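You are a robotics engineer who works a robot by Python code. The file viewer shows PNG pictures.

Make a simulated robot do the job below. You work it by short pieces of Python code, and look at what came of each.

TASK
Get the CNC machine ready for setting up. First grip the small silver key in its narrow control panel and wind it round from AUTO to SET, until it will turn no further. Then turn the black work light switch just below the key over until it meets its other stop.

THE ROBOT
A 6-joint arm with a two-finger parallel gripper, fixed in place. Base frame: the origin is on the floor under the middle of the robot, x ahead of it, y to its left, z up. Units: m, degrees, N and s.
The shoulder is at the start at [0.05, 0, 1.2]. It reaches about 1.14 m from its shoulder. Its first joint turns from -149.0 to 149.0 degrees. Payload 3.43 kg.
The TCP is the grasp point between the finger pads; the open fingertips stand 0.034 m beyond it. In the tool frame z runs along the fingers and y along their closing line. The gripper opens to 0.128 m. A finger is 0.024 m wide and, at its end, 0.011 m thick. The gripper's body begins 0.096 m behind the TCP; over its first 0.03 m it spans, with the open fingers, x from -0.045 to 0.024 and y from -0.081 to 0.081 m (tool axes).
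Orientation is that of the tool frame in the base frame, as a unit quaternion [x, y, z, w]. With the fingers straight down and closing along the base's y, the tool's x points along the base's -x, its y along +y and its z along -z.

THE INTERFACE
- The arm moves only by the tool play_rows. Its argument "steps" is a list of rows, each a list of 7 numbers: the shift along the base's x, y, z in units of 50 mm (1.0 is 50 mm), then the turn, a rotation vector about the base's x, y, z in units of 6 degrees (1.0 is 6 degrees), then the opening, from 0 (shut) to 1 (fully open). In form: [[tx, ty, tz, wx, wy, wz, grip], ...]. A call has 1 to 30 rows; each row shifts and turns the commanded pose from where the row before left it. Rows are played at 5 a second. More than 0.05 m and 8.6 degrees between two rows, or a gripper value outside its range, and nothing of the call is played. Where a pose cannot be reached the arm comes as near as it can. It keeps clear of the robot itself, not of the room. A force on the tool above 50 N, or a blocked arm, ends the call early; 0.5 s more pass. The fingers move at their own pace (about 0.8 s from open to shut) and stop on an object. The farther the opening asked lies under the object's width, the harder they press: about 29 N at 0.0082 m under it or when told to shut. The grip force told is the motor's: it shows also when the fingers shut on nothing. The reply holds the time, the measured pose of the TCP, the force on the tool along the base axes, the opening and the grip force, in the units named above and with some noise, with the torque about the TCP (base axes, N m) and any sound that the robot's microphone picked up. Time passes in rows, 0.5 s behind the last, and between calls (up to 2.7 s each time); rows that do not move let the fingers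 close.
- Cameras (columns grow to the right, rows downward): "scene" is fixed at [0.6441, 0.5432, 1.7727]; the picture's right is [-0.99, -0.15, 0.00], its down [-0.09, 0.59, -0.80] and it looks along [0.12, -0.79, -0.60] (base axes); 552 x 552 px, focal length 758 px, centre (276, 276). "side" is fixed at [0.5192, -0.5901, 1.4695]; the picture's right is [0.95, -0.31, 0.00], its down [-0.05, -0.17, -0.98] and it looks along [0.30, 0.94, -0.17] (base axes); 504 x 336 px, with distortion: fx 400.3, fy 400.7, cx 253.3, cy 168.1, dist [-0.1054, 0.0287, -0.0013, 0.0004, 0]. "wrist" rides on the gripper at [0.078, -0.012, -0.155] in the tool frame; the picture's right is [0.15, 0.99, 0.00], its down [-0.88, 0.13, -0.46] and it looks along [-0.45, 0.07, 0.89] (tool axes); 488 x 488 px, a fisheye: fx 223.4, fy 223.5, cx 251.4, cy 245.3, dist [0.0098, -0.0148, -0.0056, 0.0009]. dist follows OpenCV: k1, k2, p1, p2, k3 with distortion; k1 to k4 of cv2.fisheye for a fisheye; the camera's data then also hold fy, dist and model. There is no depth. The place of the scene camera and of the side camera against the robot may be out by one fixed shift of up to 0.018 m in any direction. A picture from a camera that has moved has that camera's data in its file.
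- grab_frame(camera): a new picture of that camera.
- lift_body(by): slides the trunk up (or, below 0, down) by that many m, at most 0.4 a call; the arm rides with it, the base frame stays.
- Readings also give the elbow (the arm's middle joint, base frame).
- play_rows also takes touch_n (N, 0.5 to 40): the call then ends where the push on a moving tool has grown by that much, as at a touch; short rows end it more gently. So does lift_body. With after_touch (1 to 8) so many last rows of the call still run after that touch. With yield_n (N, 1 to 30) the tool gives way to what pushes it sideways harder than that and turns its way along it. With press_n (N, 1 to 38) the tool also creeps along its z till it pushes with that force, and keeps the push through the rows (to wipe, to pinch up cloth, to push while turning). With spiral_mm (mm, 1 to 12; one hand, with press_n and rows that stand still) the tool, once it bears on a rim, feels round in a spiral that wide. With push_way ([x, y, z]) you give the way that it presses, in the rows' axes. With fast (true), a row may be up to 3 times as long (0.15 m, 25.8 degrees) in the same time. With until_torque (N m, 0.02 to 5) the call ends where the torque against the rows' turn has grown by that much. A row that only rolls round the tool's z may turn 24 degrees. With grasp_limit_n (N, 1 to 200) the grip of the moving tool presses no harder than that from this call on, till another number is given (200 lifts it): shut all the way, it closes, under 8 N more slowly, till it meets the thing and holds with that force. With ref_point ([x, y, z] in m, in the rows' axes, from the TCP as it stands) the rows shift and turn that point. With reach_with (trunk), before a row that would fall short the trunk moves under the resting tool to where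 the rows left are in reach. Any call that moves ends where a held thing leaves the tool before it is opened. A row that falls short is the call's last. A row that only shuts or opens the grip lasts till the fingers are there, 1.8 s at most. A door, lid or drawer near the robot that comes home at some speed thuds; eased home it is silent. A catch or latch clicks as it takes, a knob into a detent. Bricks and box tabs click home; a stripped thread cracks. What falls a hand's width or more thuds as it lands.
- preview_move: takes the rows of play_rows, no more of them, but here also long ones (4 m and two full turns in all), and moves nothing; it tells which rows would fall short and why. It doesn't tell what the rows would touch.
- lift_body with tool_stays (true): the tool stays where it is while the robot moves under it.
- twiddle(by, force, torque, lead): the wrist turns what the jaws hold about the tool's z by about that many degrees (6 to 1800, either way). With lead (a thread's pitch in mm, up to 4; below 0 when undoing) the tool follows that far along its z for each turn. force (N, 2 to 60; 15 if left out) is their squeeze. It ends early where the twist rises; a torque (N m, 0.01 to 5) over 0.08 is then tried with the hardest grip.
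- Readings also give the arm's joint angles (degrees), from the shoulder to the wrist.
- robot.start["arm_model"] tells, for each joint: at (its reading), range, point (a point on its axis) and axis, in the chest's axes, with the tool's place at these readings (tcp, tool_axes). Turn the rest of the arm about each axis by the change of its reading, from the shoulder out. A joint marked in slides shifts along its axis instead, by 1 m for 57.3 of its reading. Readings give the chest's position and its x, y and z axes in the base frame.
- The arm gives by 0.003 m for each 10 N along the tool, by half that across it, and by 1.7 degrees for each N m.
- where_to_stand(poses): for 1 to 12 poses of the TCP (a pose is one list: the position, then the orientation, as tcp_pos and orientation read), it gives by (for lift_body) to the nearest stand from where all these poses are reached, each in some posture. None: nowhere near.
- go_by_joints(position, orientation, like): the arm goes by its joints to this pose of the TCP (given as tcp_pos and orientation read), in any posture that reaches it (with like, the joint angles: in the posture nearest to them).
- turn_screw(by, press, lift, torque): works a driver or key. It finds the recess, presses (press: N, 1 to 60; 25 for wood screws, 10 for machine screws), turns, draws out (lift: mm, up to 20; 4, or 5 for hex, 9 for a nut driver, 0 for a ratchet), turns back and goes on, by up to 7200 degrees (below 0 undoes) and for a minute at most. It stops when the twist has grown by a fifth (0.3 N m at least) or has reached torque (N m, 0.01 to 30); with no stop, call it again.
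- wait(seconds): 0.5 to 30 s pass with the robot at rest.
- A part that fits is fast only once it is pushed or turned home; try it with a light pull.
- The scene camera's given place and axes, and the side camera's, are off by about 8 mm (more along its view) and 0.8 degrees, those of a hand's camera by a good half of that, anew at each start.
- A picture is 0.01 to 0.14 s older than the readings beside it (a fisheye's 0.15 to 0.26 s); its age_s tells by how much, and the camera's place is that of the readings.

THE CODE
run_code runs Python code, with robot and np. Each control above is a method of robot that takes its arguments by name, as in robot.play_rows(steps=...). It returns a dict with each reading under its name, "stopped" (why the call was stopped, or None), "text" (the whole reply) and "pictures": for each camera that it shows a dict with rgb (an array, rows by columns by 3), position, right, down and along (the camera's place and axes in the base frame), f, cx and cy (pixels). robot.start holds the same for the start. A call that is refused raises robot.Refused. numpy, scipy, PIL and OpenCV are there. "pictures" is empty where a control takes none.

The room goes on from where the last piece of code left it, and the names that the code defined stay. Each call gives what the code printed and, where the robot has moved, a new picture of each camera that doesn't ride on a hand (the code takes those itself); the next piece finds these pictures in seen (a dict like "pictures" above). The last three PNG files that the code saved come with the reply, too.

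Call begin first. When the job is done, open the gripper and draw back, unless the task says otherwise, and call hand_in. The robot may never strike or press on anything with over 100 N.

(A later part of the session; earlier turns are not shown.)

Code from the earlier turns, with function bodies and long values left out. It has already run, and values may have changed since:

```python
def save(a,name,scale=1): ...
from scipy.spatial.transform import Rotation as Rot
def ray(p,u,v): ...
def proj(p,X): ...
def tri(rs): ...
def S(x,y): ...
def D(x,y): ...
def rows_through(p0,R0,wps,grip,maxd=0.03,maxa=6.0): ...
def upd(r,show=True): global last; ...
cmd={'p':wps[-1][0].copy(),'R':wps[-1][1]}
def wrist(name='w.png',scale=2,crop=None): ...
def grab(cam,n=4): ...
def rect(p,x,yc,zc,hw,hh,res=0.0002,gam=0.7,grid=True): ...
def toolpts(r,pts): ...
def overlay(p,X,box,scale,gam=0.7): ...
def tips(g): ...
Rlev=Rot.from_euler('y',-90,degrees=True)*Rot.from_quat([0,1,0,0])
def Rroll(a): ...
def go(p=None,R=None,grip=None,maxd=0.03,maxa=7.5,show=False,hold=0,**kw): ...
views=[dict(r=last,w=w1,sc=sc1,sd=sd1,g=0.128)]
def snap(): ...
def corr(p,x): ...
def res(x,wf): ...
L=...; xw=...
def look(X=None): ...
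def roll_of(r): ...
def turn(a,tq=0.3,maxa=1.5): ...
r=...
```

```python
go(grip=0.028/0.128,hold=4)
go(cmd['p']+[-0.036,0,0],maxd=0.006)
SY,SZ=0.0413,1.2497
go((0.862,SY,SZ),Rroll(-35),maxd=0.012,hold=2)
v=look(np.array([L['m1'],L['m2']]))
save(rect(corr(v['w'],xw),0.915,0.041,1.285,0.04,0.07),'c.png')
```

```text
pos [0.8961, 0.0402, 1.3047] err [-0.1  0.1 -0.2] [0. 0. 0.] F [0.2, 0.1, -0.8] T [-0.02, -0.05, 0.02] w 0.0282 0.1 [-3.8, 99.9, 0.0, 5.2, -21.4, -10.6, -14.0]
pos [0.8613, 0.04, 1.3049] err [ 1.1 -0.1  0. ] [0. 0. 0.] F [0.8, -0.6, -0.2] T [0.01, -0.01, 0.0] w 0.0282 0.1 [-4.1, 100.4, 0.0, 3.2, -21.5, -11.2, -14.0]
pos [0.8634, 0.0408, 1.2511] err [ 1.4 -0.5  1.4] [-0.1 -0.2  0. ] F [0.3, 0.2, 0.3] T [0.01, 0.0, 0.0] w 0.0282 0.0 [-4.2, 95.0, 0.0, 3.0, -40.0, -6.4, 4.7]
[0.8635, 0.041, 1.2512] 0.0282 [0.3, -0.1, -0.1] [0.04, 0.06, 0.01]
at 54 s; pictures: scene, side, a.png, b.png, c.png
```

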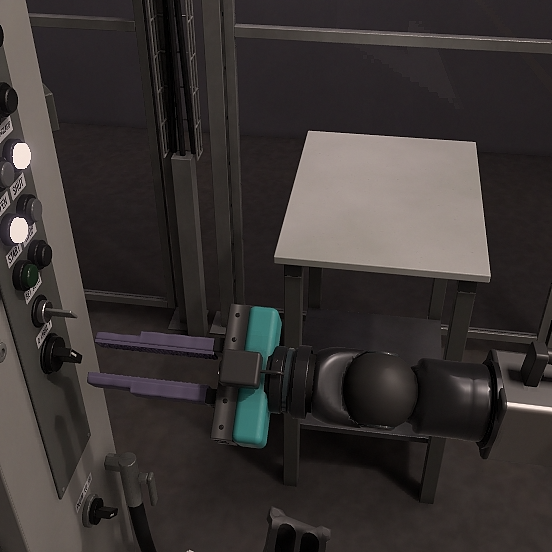

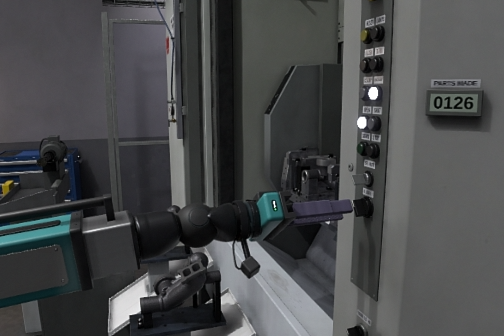

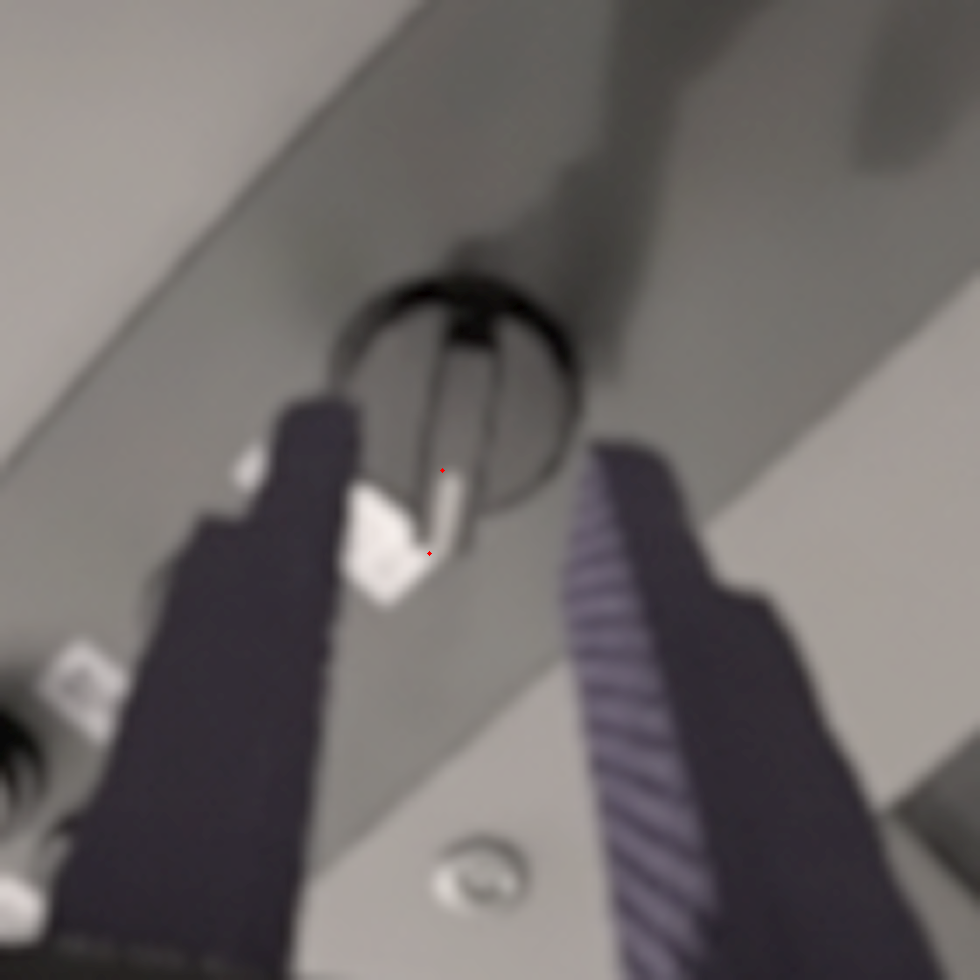

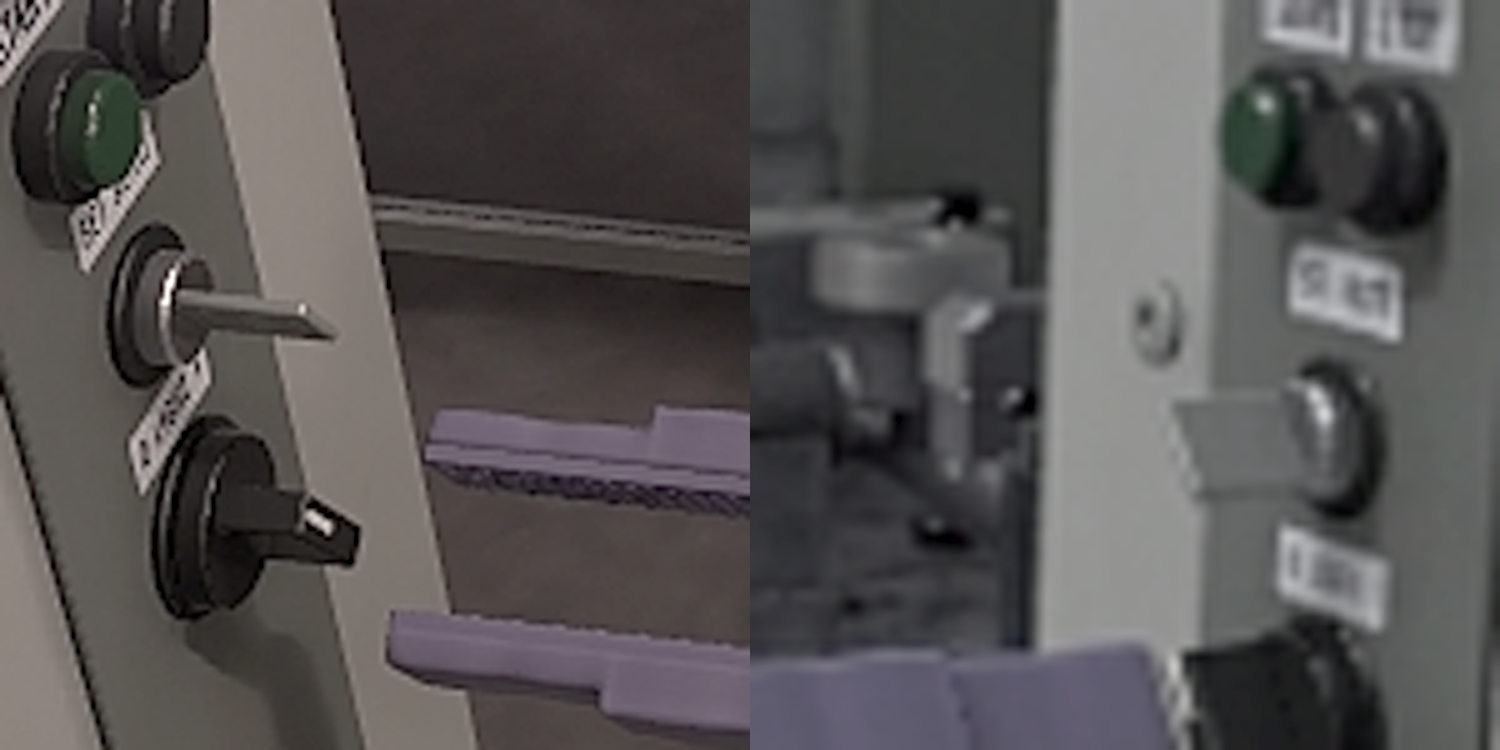

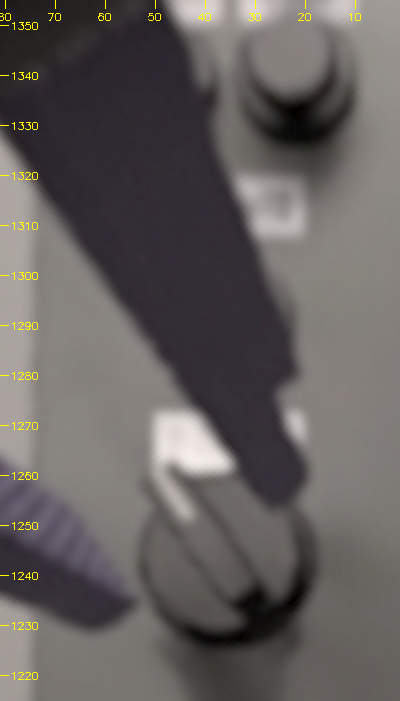

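```python
go((0.897,SY+0.0003,SZ-0.0003),maxd=0.004,touch_n=4)
v=look(np.array([L['m1'],L['m2']]))
```

```text
pos [0.8977, 0.0426, 1.2508] err [0.7 1.  1.4] [-0.1 -0.   0. ] F [0.7, -0.3, 0.4] T [-0.01, 0.0, -0.02] w 0.0282 0.1 [-3.9, 94.7, 0.0, 4.9, -39.9, -6.1, 4.7]
[0.8974, 0.0425, 1.2508] 0.0282 [0.3, 0.1, 0.0] [0.02, -0.03, 0.0]
at 57 s; pictures: scene, side, a.png, b.png
```

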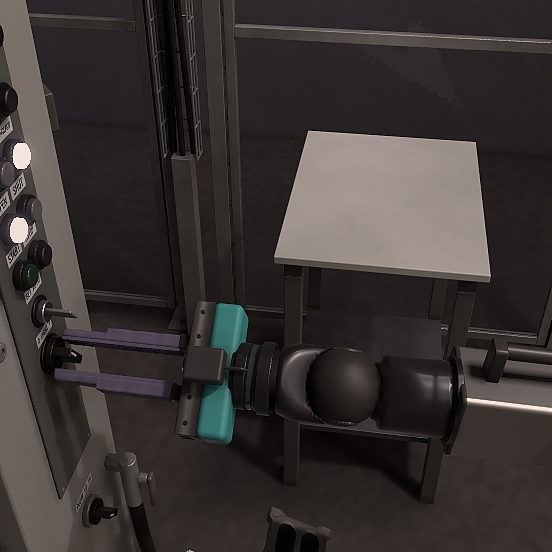

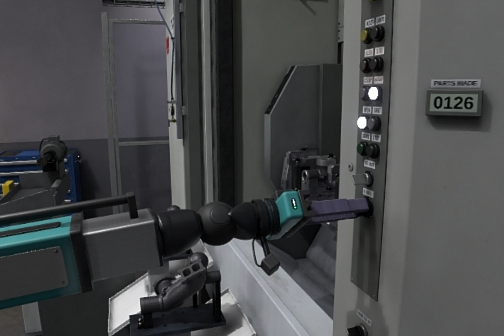

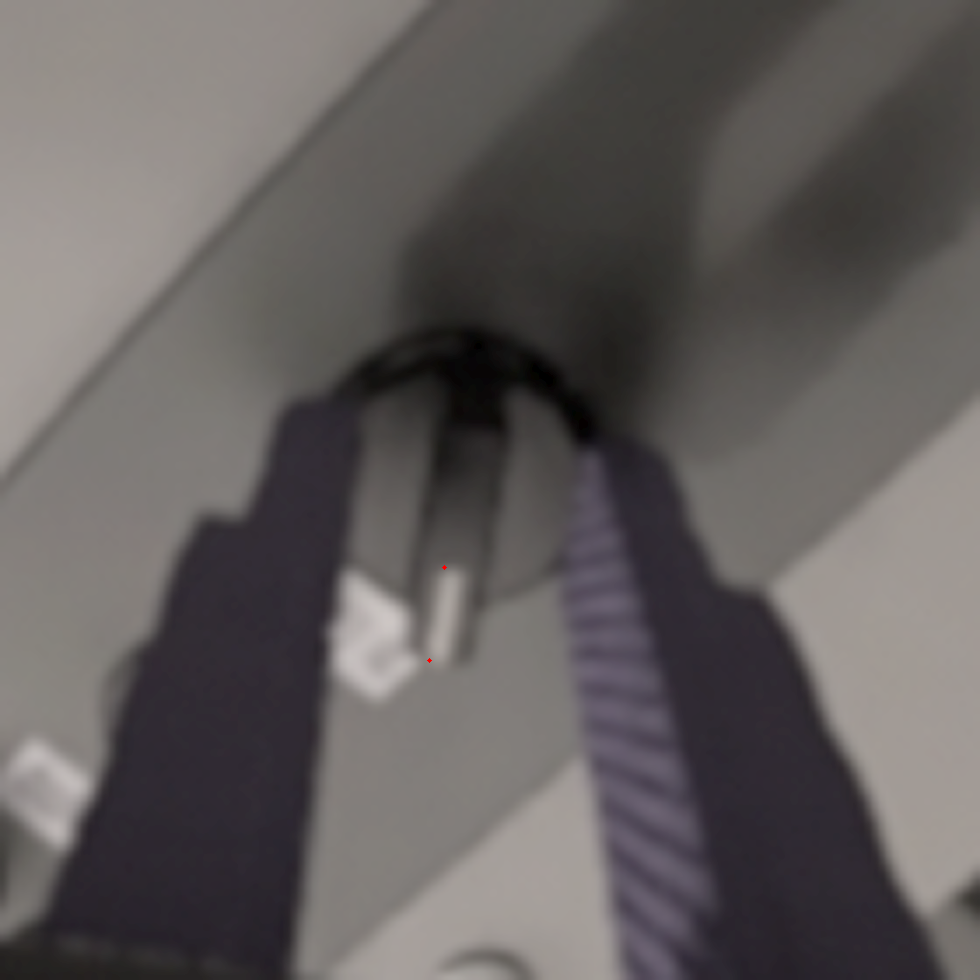

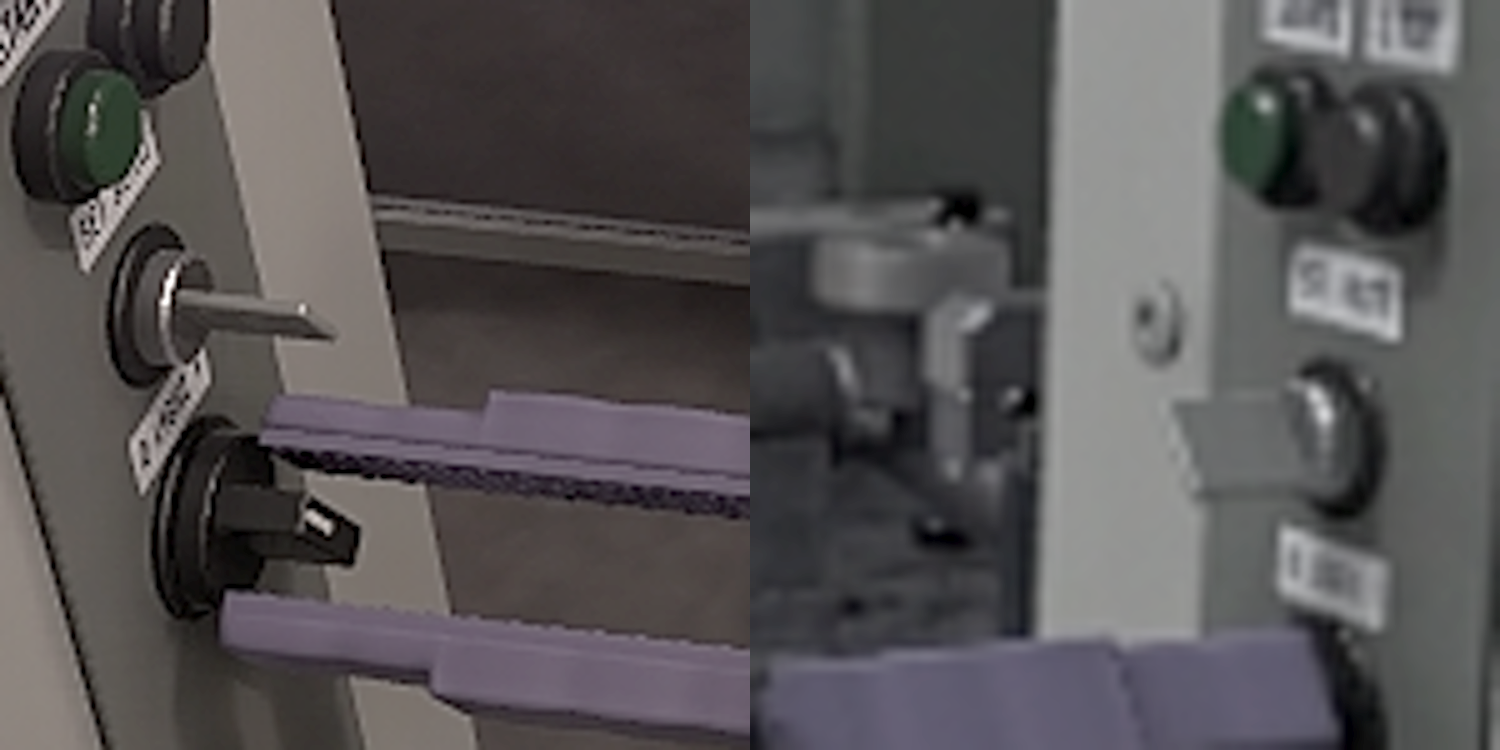

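```python
go((0.8975,SY-0.0003,SZ-0.0008),grip=0.014/0.128,hold=2)
r=go(grip=0.0,hold=4,show=True)
v=look()
```

```text
pos [0.8981, 0.0418, 1.2487] err [ 0.6  0.8 -0.2] [-0.1 -0.1  0. ] F [-0.1, 0.5, 0.2] T [-0.02, 0.0, -0.01] w 0.0141 0.0 [-3.9, 94.7, 0.0, 5.0, -39.7, -6.1, 4.5]
time: 59.5
tcp_pos: [0.898, 0.0414, 1.249]
orientation: [-0.212, 0.674, -0.212, 0.675]
wrist_force: [0.9, -2.2, 2.1]
mean force: [0.18, -1.0, 1.3]
torque: [-0.01, -0.02, -0.07]
grip_width: 0.0086
gripper_force: 28.9
joint angles: [-3.9, 94.7, 0.0, 5.0, -39.7, -6.1, 4.5]
elbow: [0.5545, 0.0341, 1.2446]
joints allow a turn about the tool's z of: [170.0, -180.0]
trunk travel left (down, up): [-0.675, 0.035]
chest position: [0.001, 0.0002, 1.2008]
chest axes: [[1.0, 0.0, 0.0002], [0.0, 1.0, 0.0002], [-0.0002, -0.0002, 1.0]]
pos [0.898, 0.0414, 1.249] err [0.5 0.4 0.1] [ 0.1 -0.1  0. ] F [0.9, -2.2, 2.1] T [-0.01, -0.02, -0.07] w 0.0086 28.9 [-3.9, 94.7, 0.0, 5.0, -39.7, -6.1, 4.5]
[0.898, 0.0414, 1.249] 0.0086 [0.9, -1.8, 2.2] [0.05, -0.04, -0.05]
at 60 s; pictures: scene, side, a.png, b.png
```

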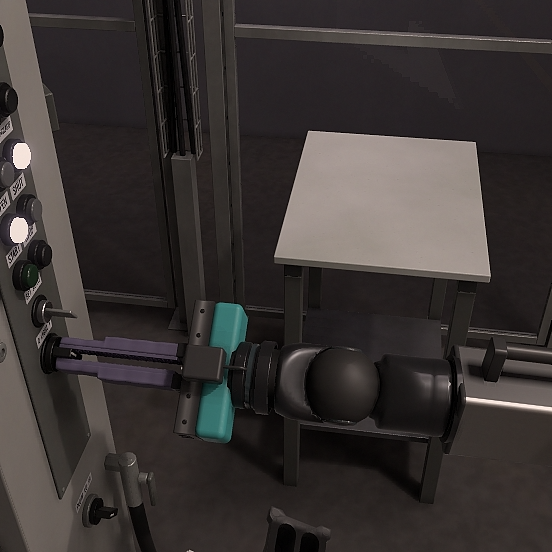

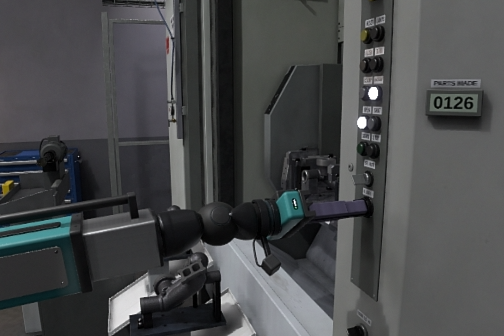

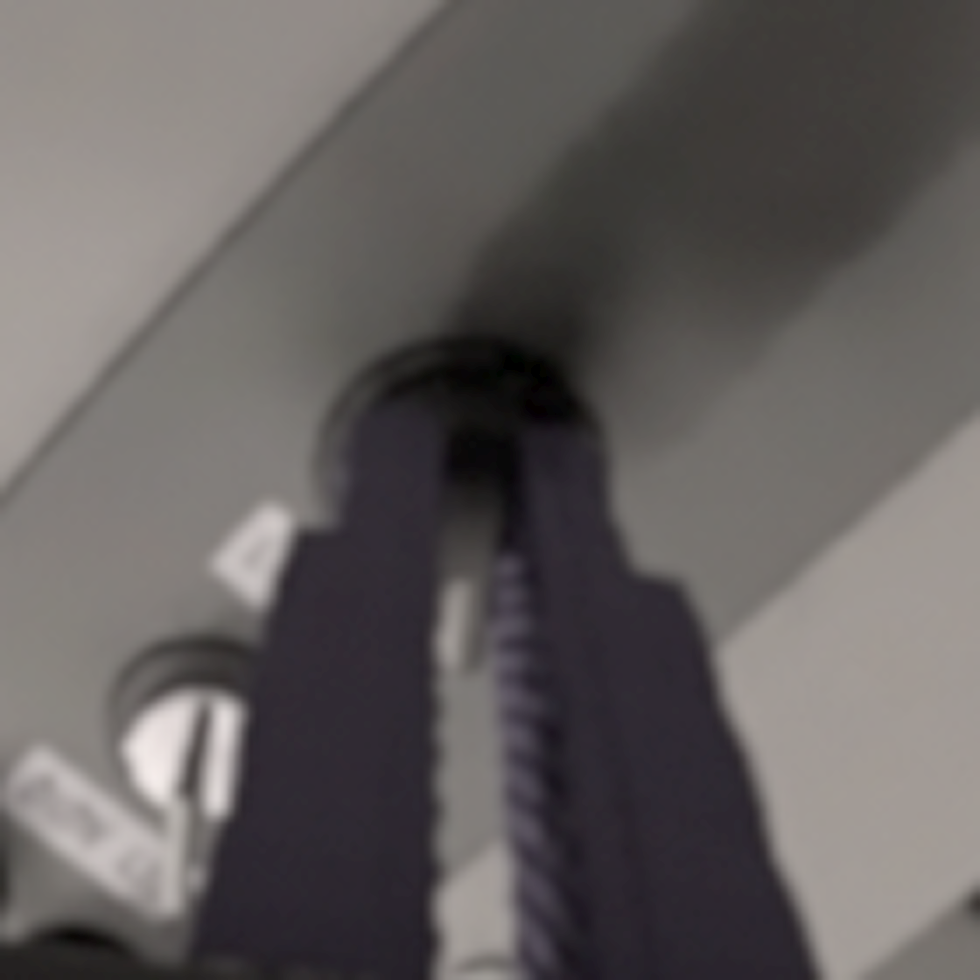

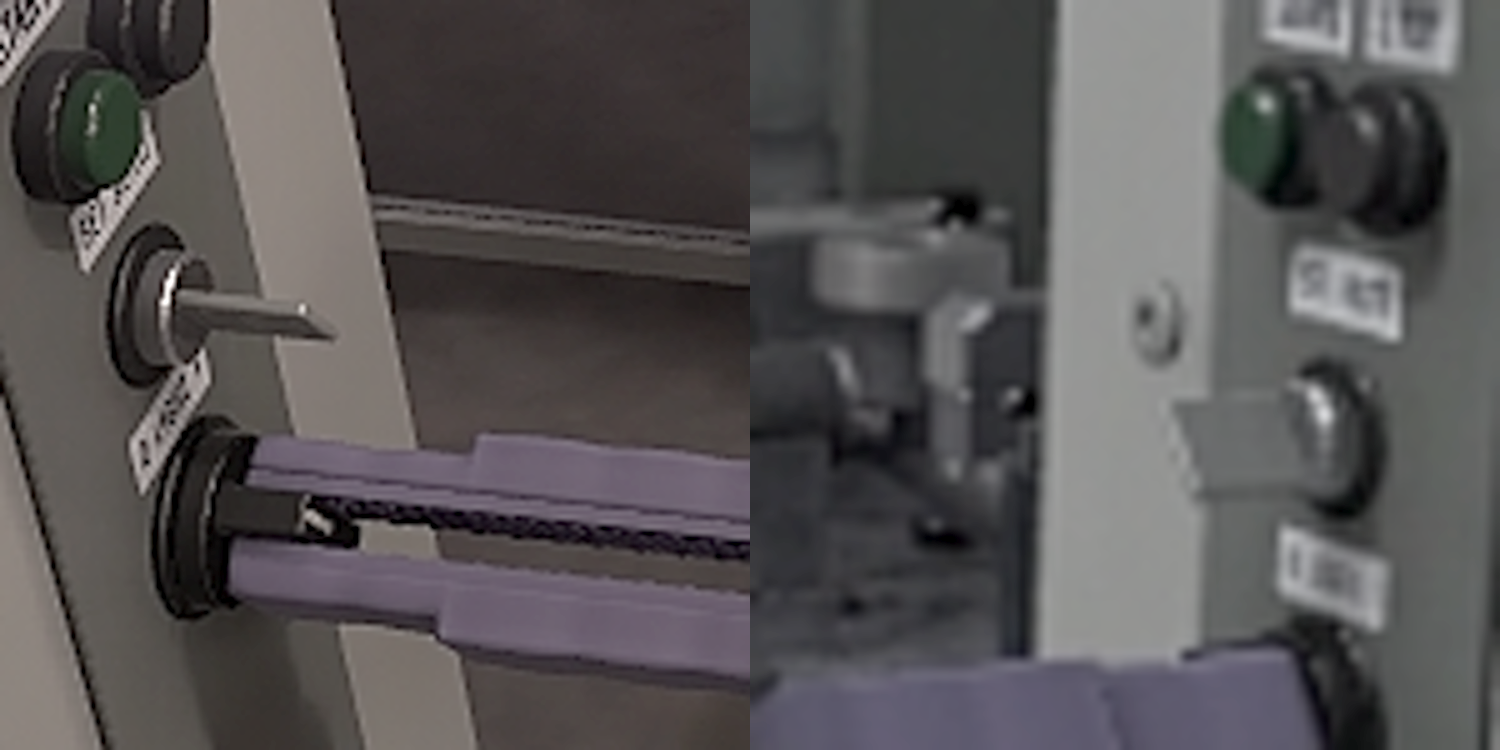

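```python
for a in (-29,-20,-8,4,16,27,32,35,37,39,41,44):
    r=turn(a,tq=0.3 if a<30 else 0.25,maxa=1.5 if a<30 else 0.6)
    if r['stopped'] or np.linalg.norm(r['wrist_force'])>12 or abs(r['torque'][0])>0.35: break
v=look()
```

```text
pos [0.898, 0.0415, 1.249] err [0.5 0.5 0.1] [-0.2  0.   0.2] F [2.5, 1.0, 1.5] T [-0.02, -0.21, -0.11] w 0.0086 29.0 [-3.8, 94.8, 0.0, 4.9, -38.4, -6.0, 9.1]
   roll -29.2 []
pos [0.898, 0.0416, 1.2489] err [ 0.5  0.6 -0. ] [-0.1 -0.1  0.1] F [2.4, -1.6, 2.8] T [0.01, -0.27, 0.11] w 0.0086 28.3 [-3.9, 94.7, 0.0, 5.0, -39.5, -6.1, 19.2]
   roll -20.1 []
pos [0.898, 0.0418, 1.2489] err [ 0.5  0.8 -0. ] [-0.   0.   0.2] F [1.5, 3.1, 0.3] T [-0.01, -0.46, -0.09] w 0.0086 28.3 [-3.8, 94.7, 0.0, 4.9, -38.0, -6.0, 29.8]
   roll -8.0 []
pos [0.898, 0.0421, 1.2489] err [ 0.5  1.1 -0. ] [-0.   0.  -0.1] F [3.1, 2.4, 2.2] T [-0.01, 0.04, 0.0] w 0.0086 29.1 [-3.9, 94.8, 0.0, 4.9, -38.6, -6.1, 42.5]
   roll 4.0 ['heard: click']
pos [0.898, 0.0422, 1.2489] err [ 0.5  1.2 -0. ] [-0.1  0.1  0.1] F [0.5, 4.1, -0.2] T [0.02, -0.39, -0.21] w 0.0086 28.6 [-3.8, 94.8, 0.0, 4.9, -36.7, -6.1, 52.4]
   roll 15.9 []
pos [0.8987, 0.0409, 1.2516] err [ 1.2 -0.1  2.7] [-0.   0.   0.2] F [1.4, 1.2, -0.3] T [0.04, -0.04, 0.01] w 0.0086 28.8 [-3.8, 94.8, 0.0, 4.9, -37.4, -6.2, 64.3]
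   roll 27.0 []
pos [0.8986, 0.041, 1.2517] err [1.1 0.  2.8] [0.2 0.1 0. ] F [2.3, 1.8, 2.4] T [0.06, 0.05, 0.07] w 0.0086 29.2 [-3.9, 94.8, 0.0, 5.0, -37.2, -6.1, 69.2]
   roll 32.2 []
pos [0.8986, 0.0411, 1.2516] err [1.1 0.1 2.7] [ 0.1 -0.  -0. ] F [2.9, -0.3, 4.2] T [-0.01, -0.12, -0.07] w 0.0086 29.1 [-3.9, 94.8, 0.0, 5.0, -39.1, -6.2, 73.9]
   roll 35.1 []
STOPPED stopped in row 3: the torque grew by the amount asked; the commanded pose is now the measured one
pos [0.8986, 0.0411, 1.2516] err [1.1 0.1 2.7] [-1.9 -0.  -0. ] F [-0.3, 0.9, 0.1] T [-0.07, -0.05, -0.05] w 0.0086 28.8 [-3.9, 94.8, 0.0, 5.0, -38.9, -6.2, 73.8]
   roll 35.1 ['stopped in row 3: the torque grew by the amount asked; the commanded pose is now the measured one']
[0.8986, 0.0411, 1.2516] 0.0086 [-0.3, 0.4, -0.2] [-0.06, 0.24, 0.18]
at 76 s; pictures: scene, side, a.png, b.png
```

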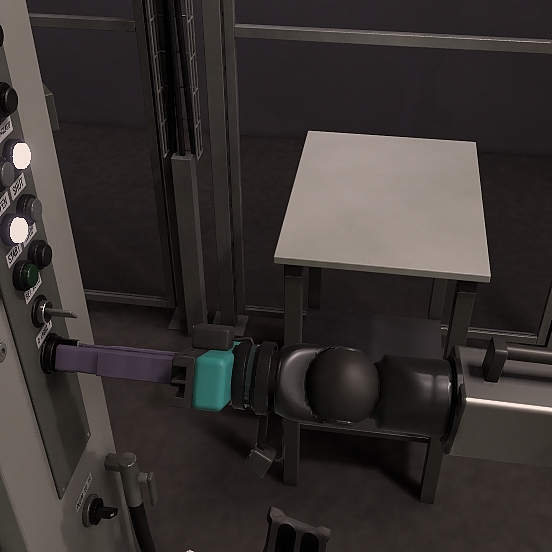

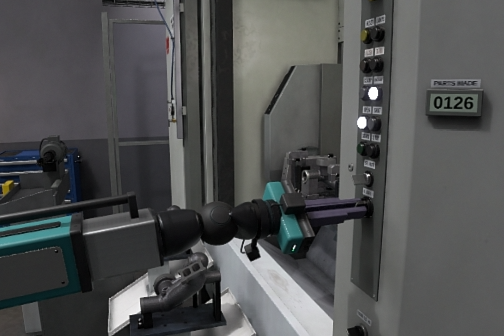

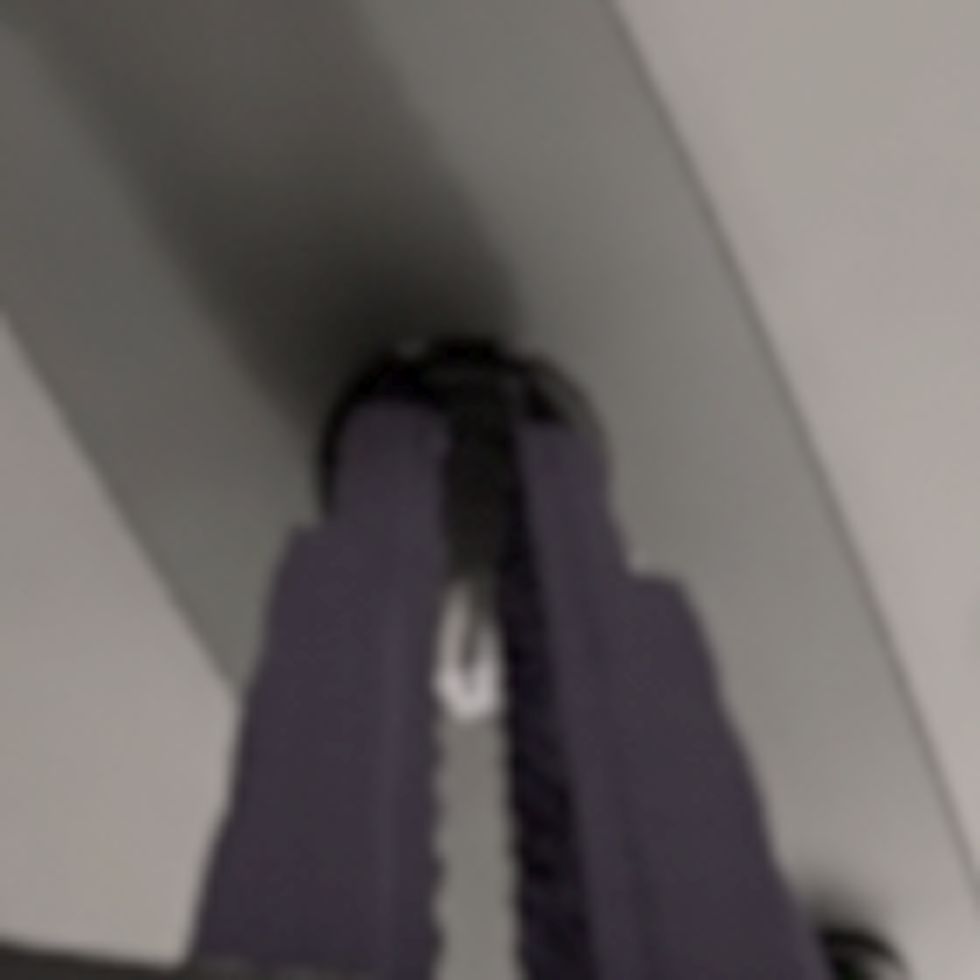

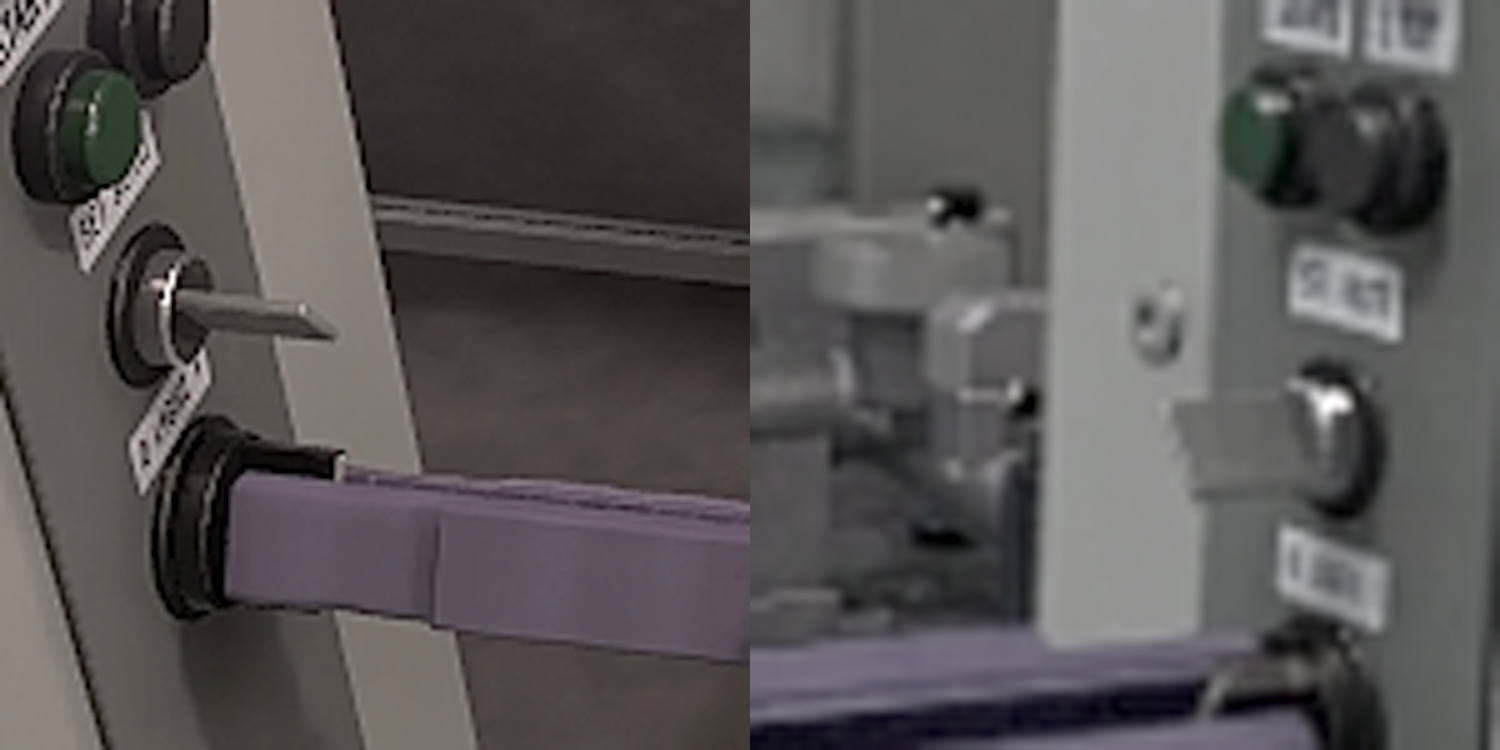

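```python
r=turn(38,tq=0.3,maxa=0.4)
if r['stopped'] and roll_of(r)<36.2:
    go(grip=0.028/0.128,hold=4)
    go(cmd['p']+[-0.045,0,0],maxd=0.006)
    go((0.835,0.041,1.32),Rroll(0),grip=0.028/0.128)
    go(grip=1.0,hold=4)
    v=look()
    save(np.hstack([rect(corr(views[1]['w'],xw),0.93,0.041,1.32,0.05,0.10),rect(corr(v['w'],xw),0.93,0.041,1.32,0.05,0.10)]),'c.png')
```

```text
STOPPED stopped in row 4: the torque grew by the amount asked; the commanded pose is now the measured one
pos [0.8986, 0.0411, 1.2517] err [0.  0.  0.1] [-3.   0.1  0.1] F [0.5, -0.2, -0.4] T [-0.07, 0.25, 0.17] w 0.0086 29.1 [-3.9, 94.8, 0.0, 5.0, -38.5, -6.2, 73.4]
   roll 35.0 ['stopped in row 4: the torque grew by the amount asked; the commanded pose is now the measured one']
pos [0.8985, 0.0411, 1.2516] err [-0.1  0.  -0.1] [0. 0. 0.] F [0.6, -0.6, 0.0] T [-0.03, 0.01, 0.02] w 0.0278 0.0 [-3.9, 94.8, 0.0, 5.0, -38.6, -6.2, 73.4]
pos [0.8544, 0.042, 1.2505] err [ 0.8  0.9 -1.2] [0. 0. 0.] F [1.2, -0.8, 0.2] T [0.03, 0.0, 0.01] w 0.0278 0.1 [-4.3, 95.2, 0.0, 2.4, -38.7, -6.8, 73.6]
pos [0.8358, 0.0427, 1.319] err [ 0.8  1.7 -1. ] [ 0. -0.  0.] F [-0.5, -0.5, 0.0] T [0.0, 0.0, 0.03] w 0.0278 0.1 [-4.4, 102.5, 0.0, 1.9, -19.4, -13.2, 19.1]
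pos [0.8362, 0.0428, 1.3186] err [ 1.2  1.8 -1.4] [ 0.2 -0.2 -0. ] F [0.0, -1.4, -0.3] T [0.0, -0.02, -0.01] w 0.128 0.1 [-4.4, 102.4, 0.0, 1.9, -19.7, -13.0, 19.4]
[0.8362, 0.0428, 1.3186] 0.128 [0.0, -0.4, -0.4] [-0.02, -0.02, -0.02]
at 84 s; pictures: scene, side, a.png, b.png, c.png
```

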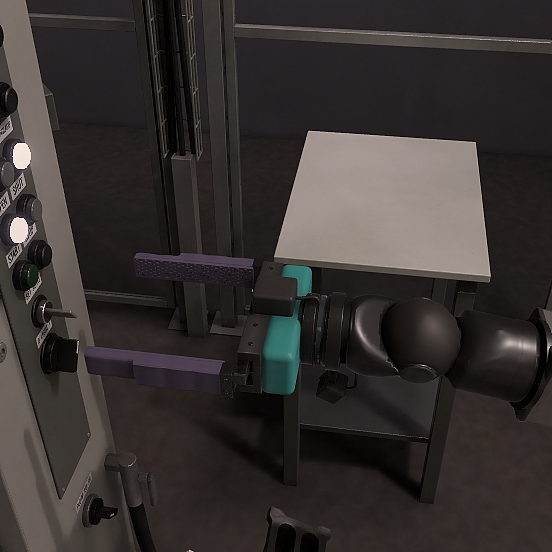

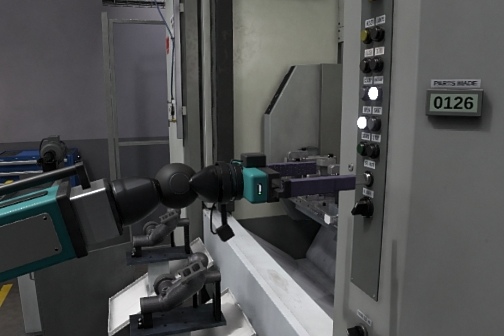

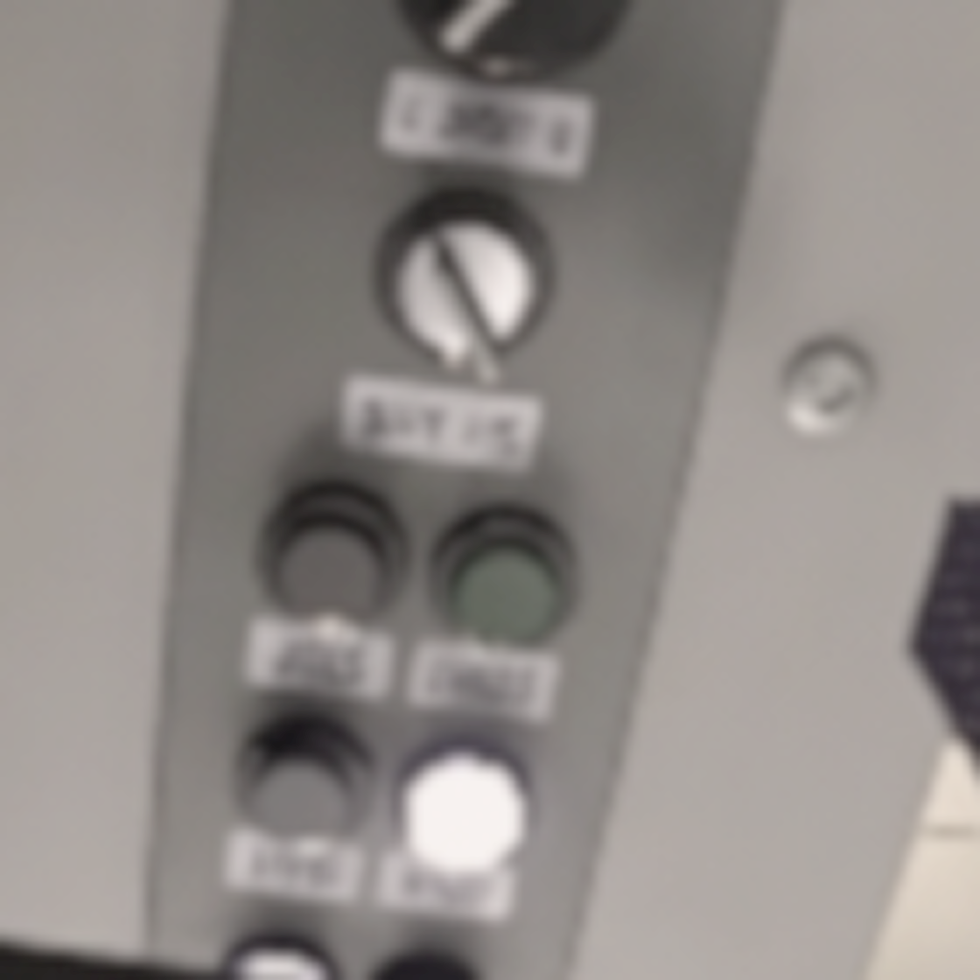

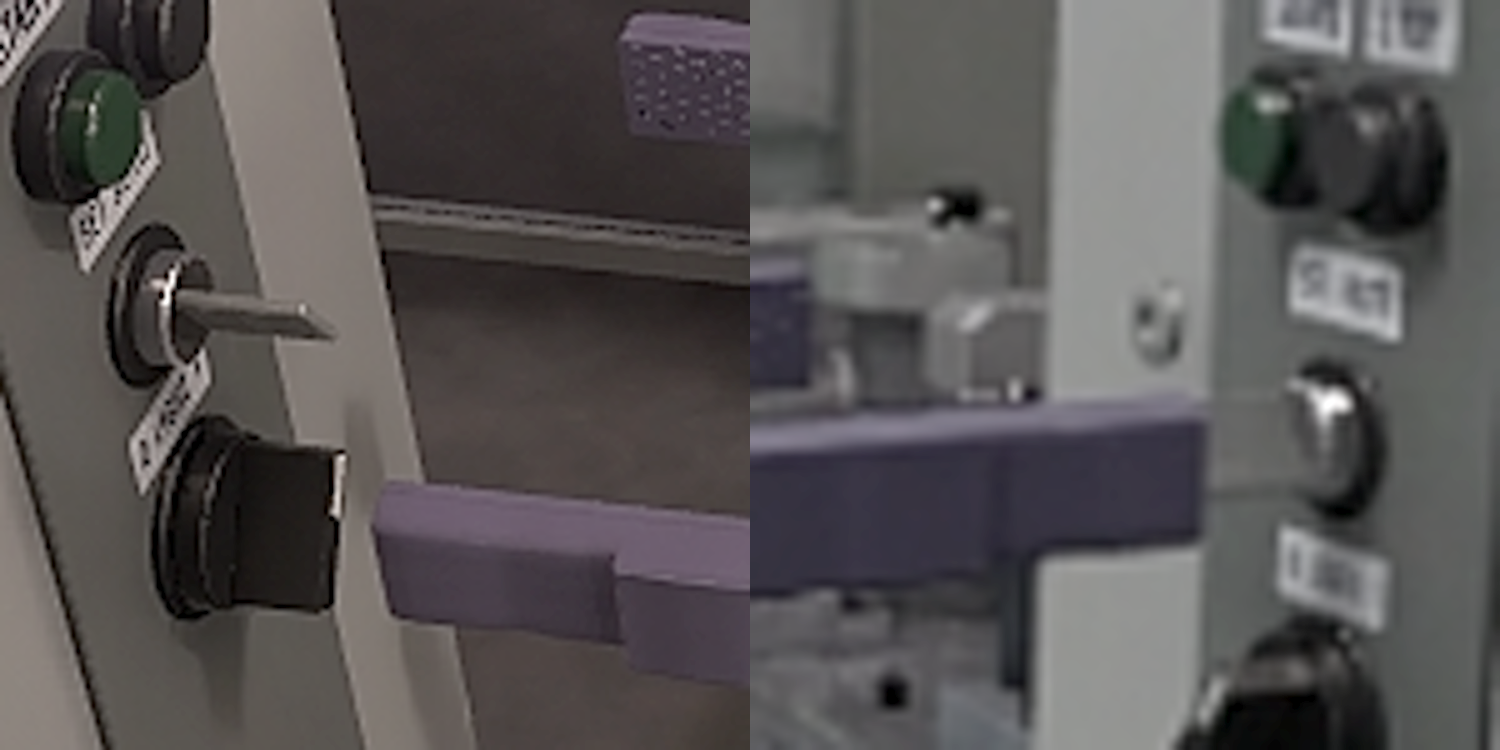

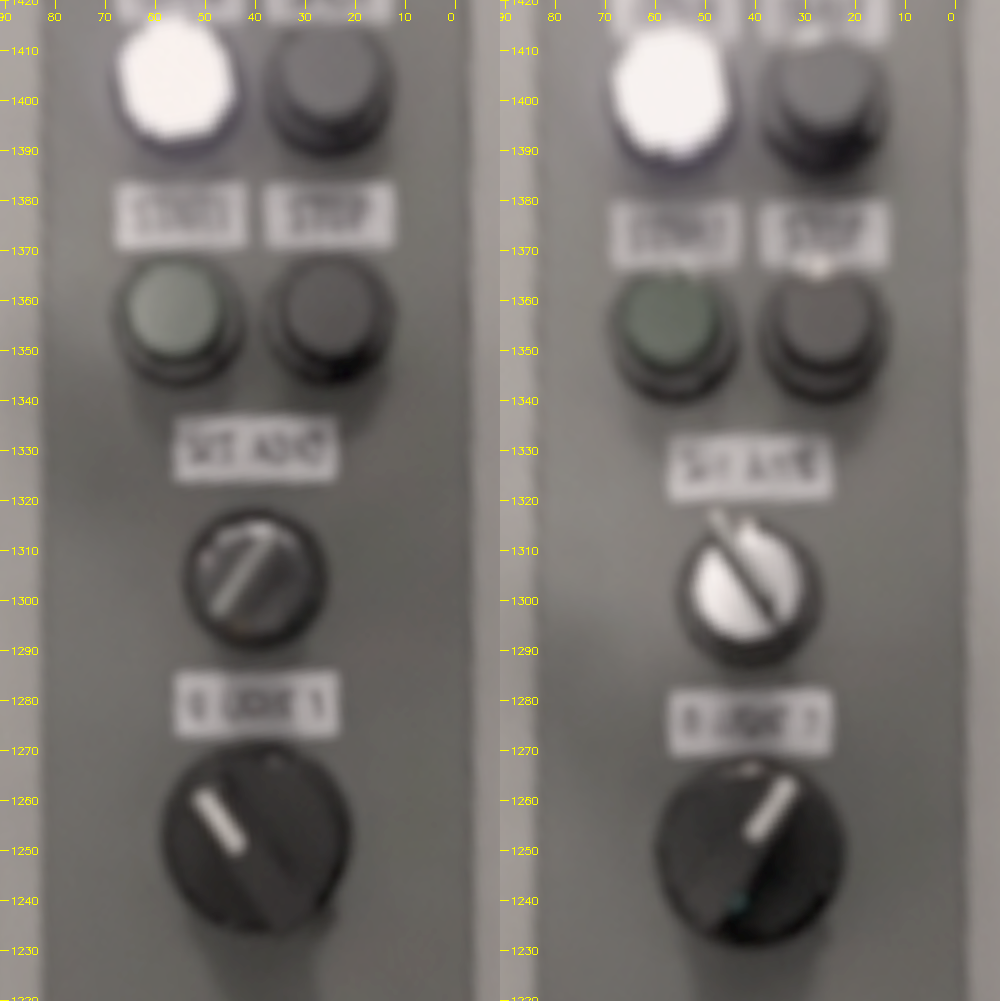

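```python
tgt=np.array([0.775,0.041,1.42])
rows=rows_through(cmd['p'],cmd['R'],[(tgt,Rroll(0))],1.0)
t=robot.preview_move(steps=rows)['text'];print(t)
if 'every row is in reach' in t: go(tgt,Rroll(0))
robot.wait(seconds=2)
v=look()
save(rect(corr(v['w'],xw),0.93,0.041,1.32,0.05,0.10),'c.png')
```

```text
every row is in reach
pos [0.7736, 0.0406, 1.4207] err [-1.4 -0.4  0.7] [ 0. -0.  0.] F [0.1, 0.5, -1.0] T [0.0, 0.03, -0.01] w 0.128 0.0 [-4.9, 114.6, 0.0, 0.5, -11.5, -25.1, 10.6]
[0.7738, 0.0402, 1.4206] 0.128 [0.4, 1.0, -0.5] [-0.01, 0.0, -0.02]
at 88 s; pictures: scene, side, a.png, b.png, c.png
```

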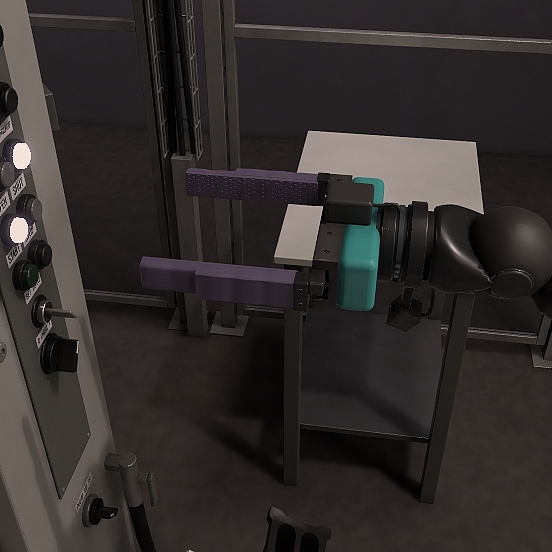

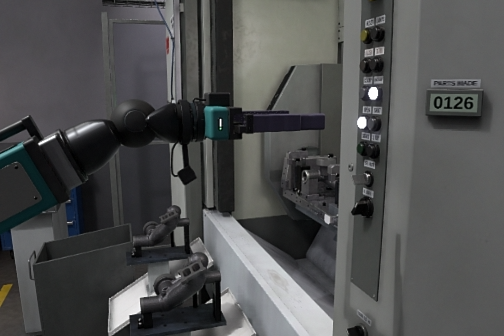

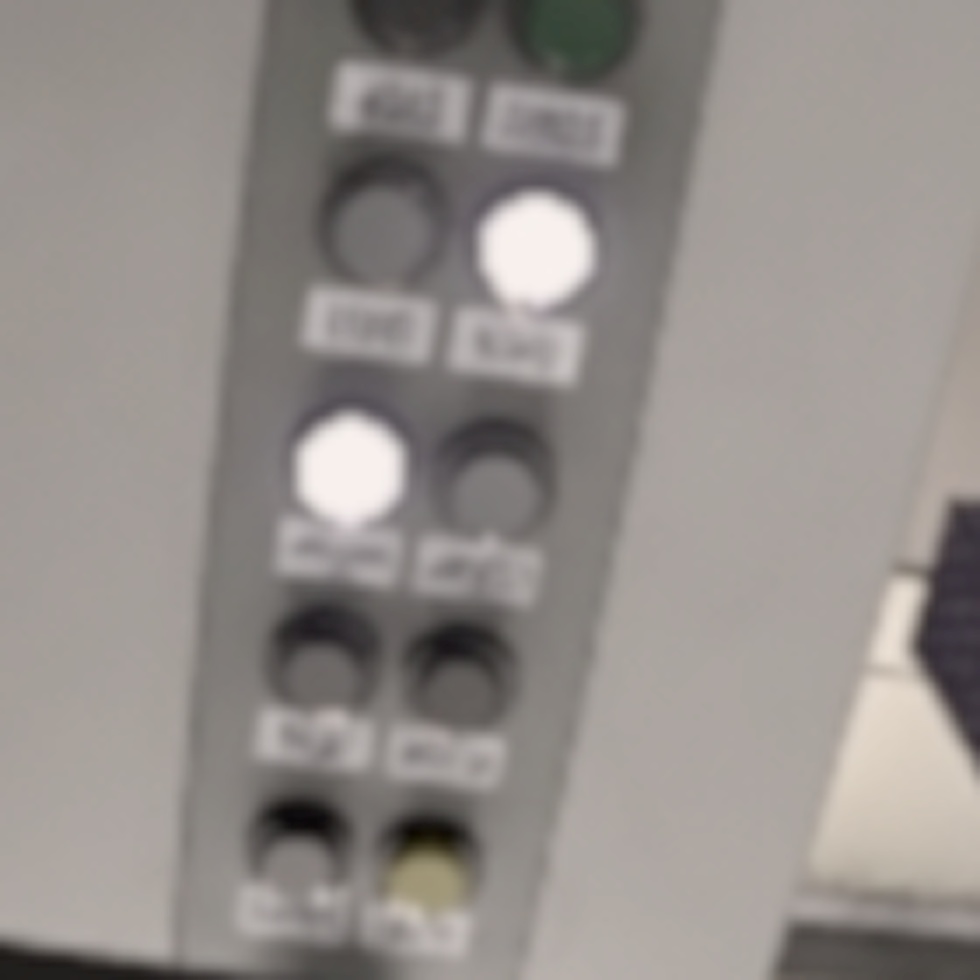

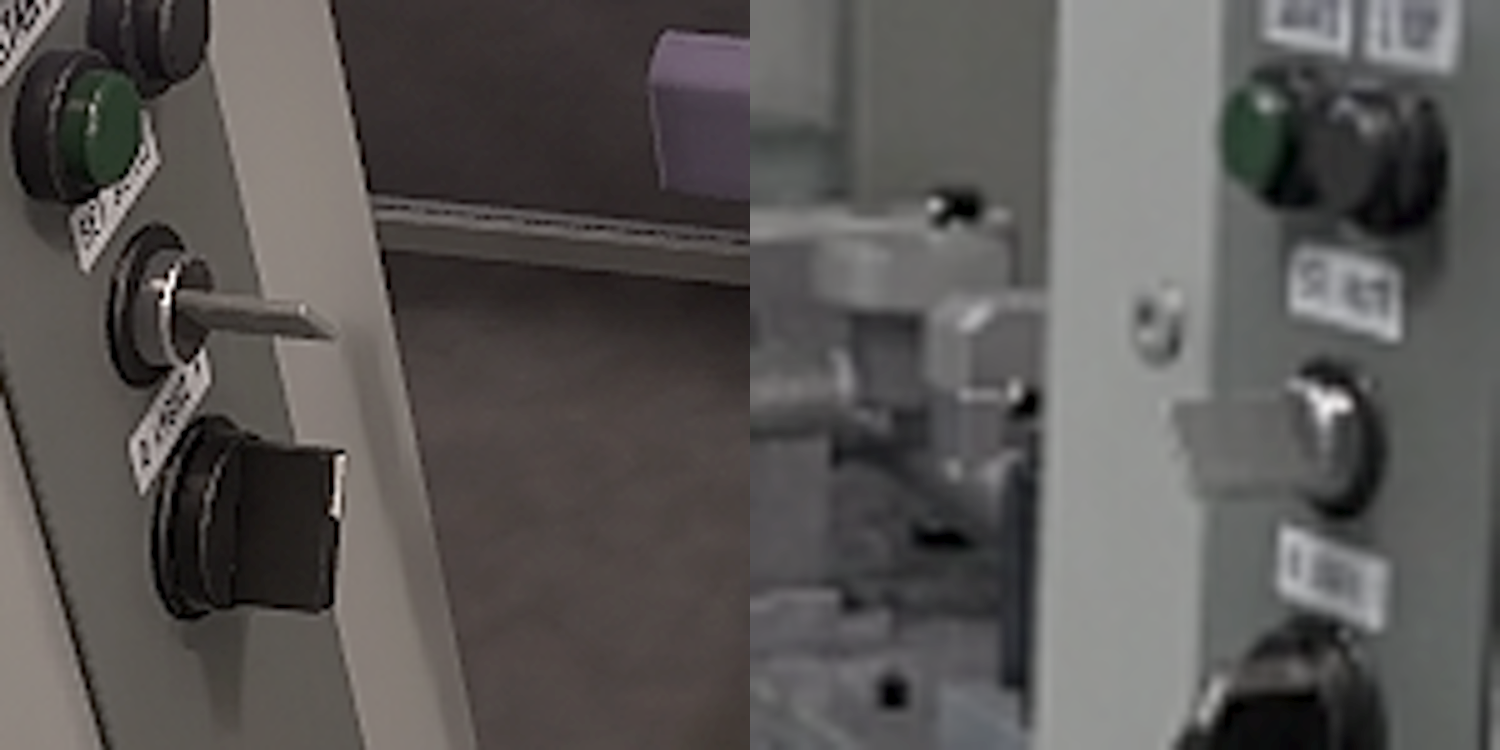

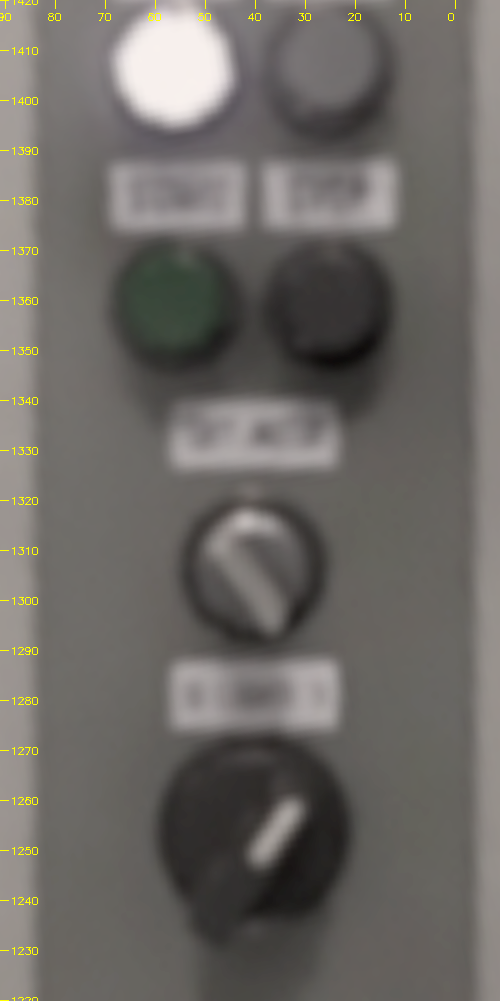

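Request:
hand_in()

```text
Handed in.
```

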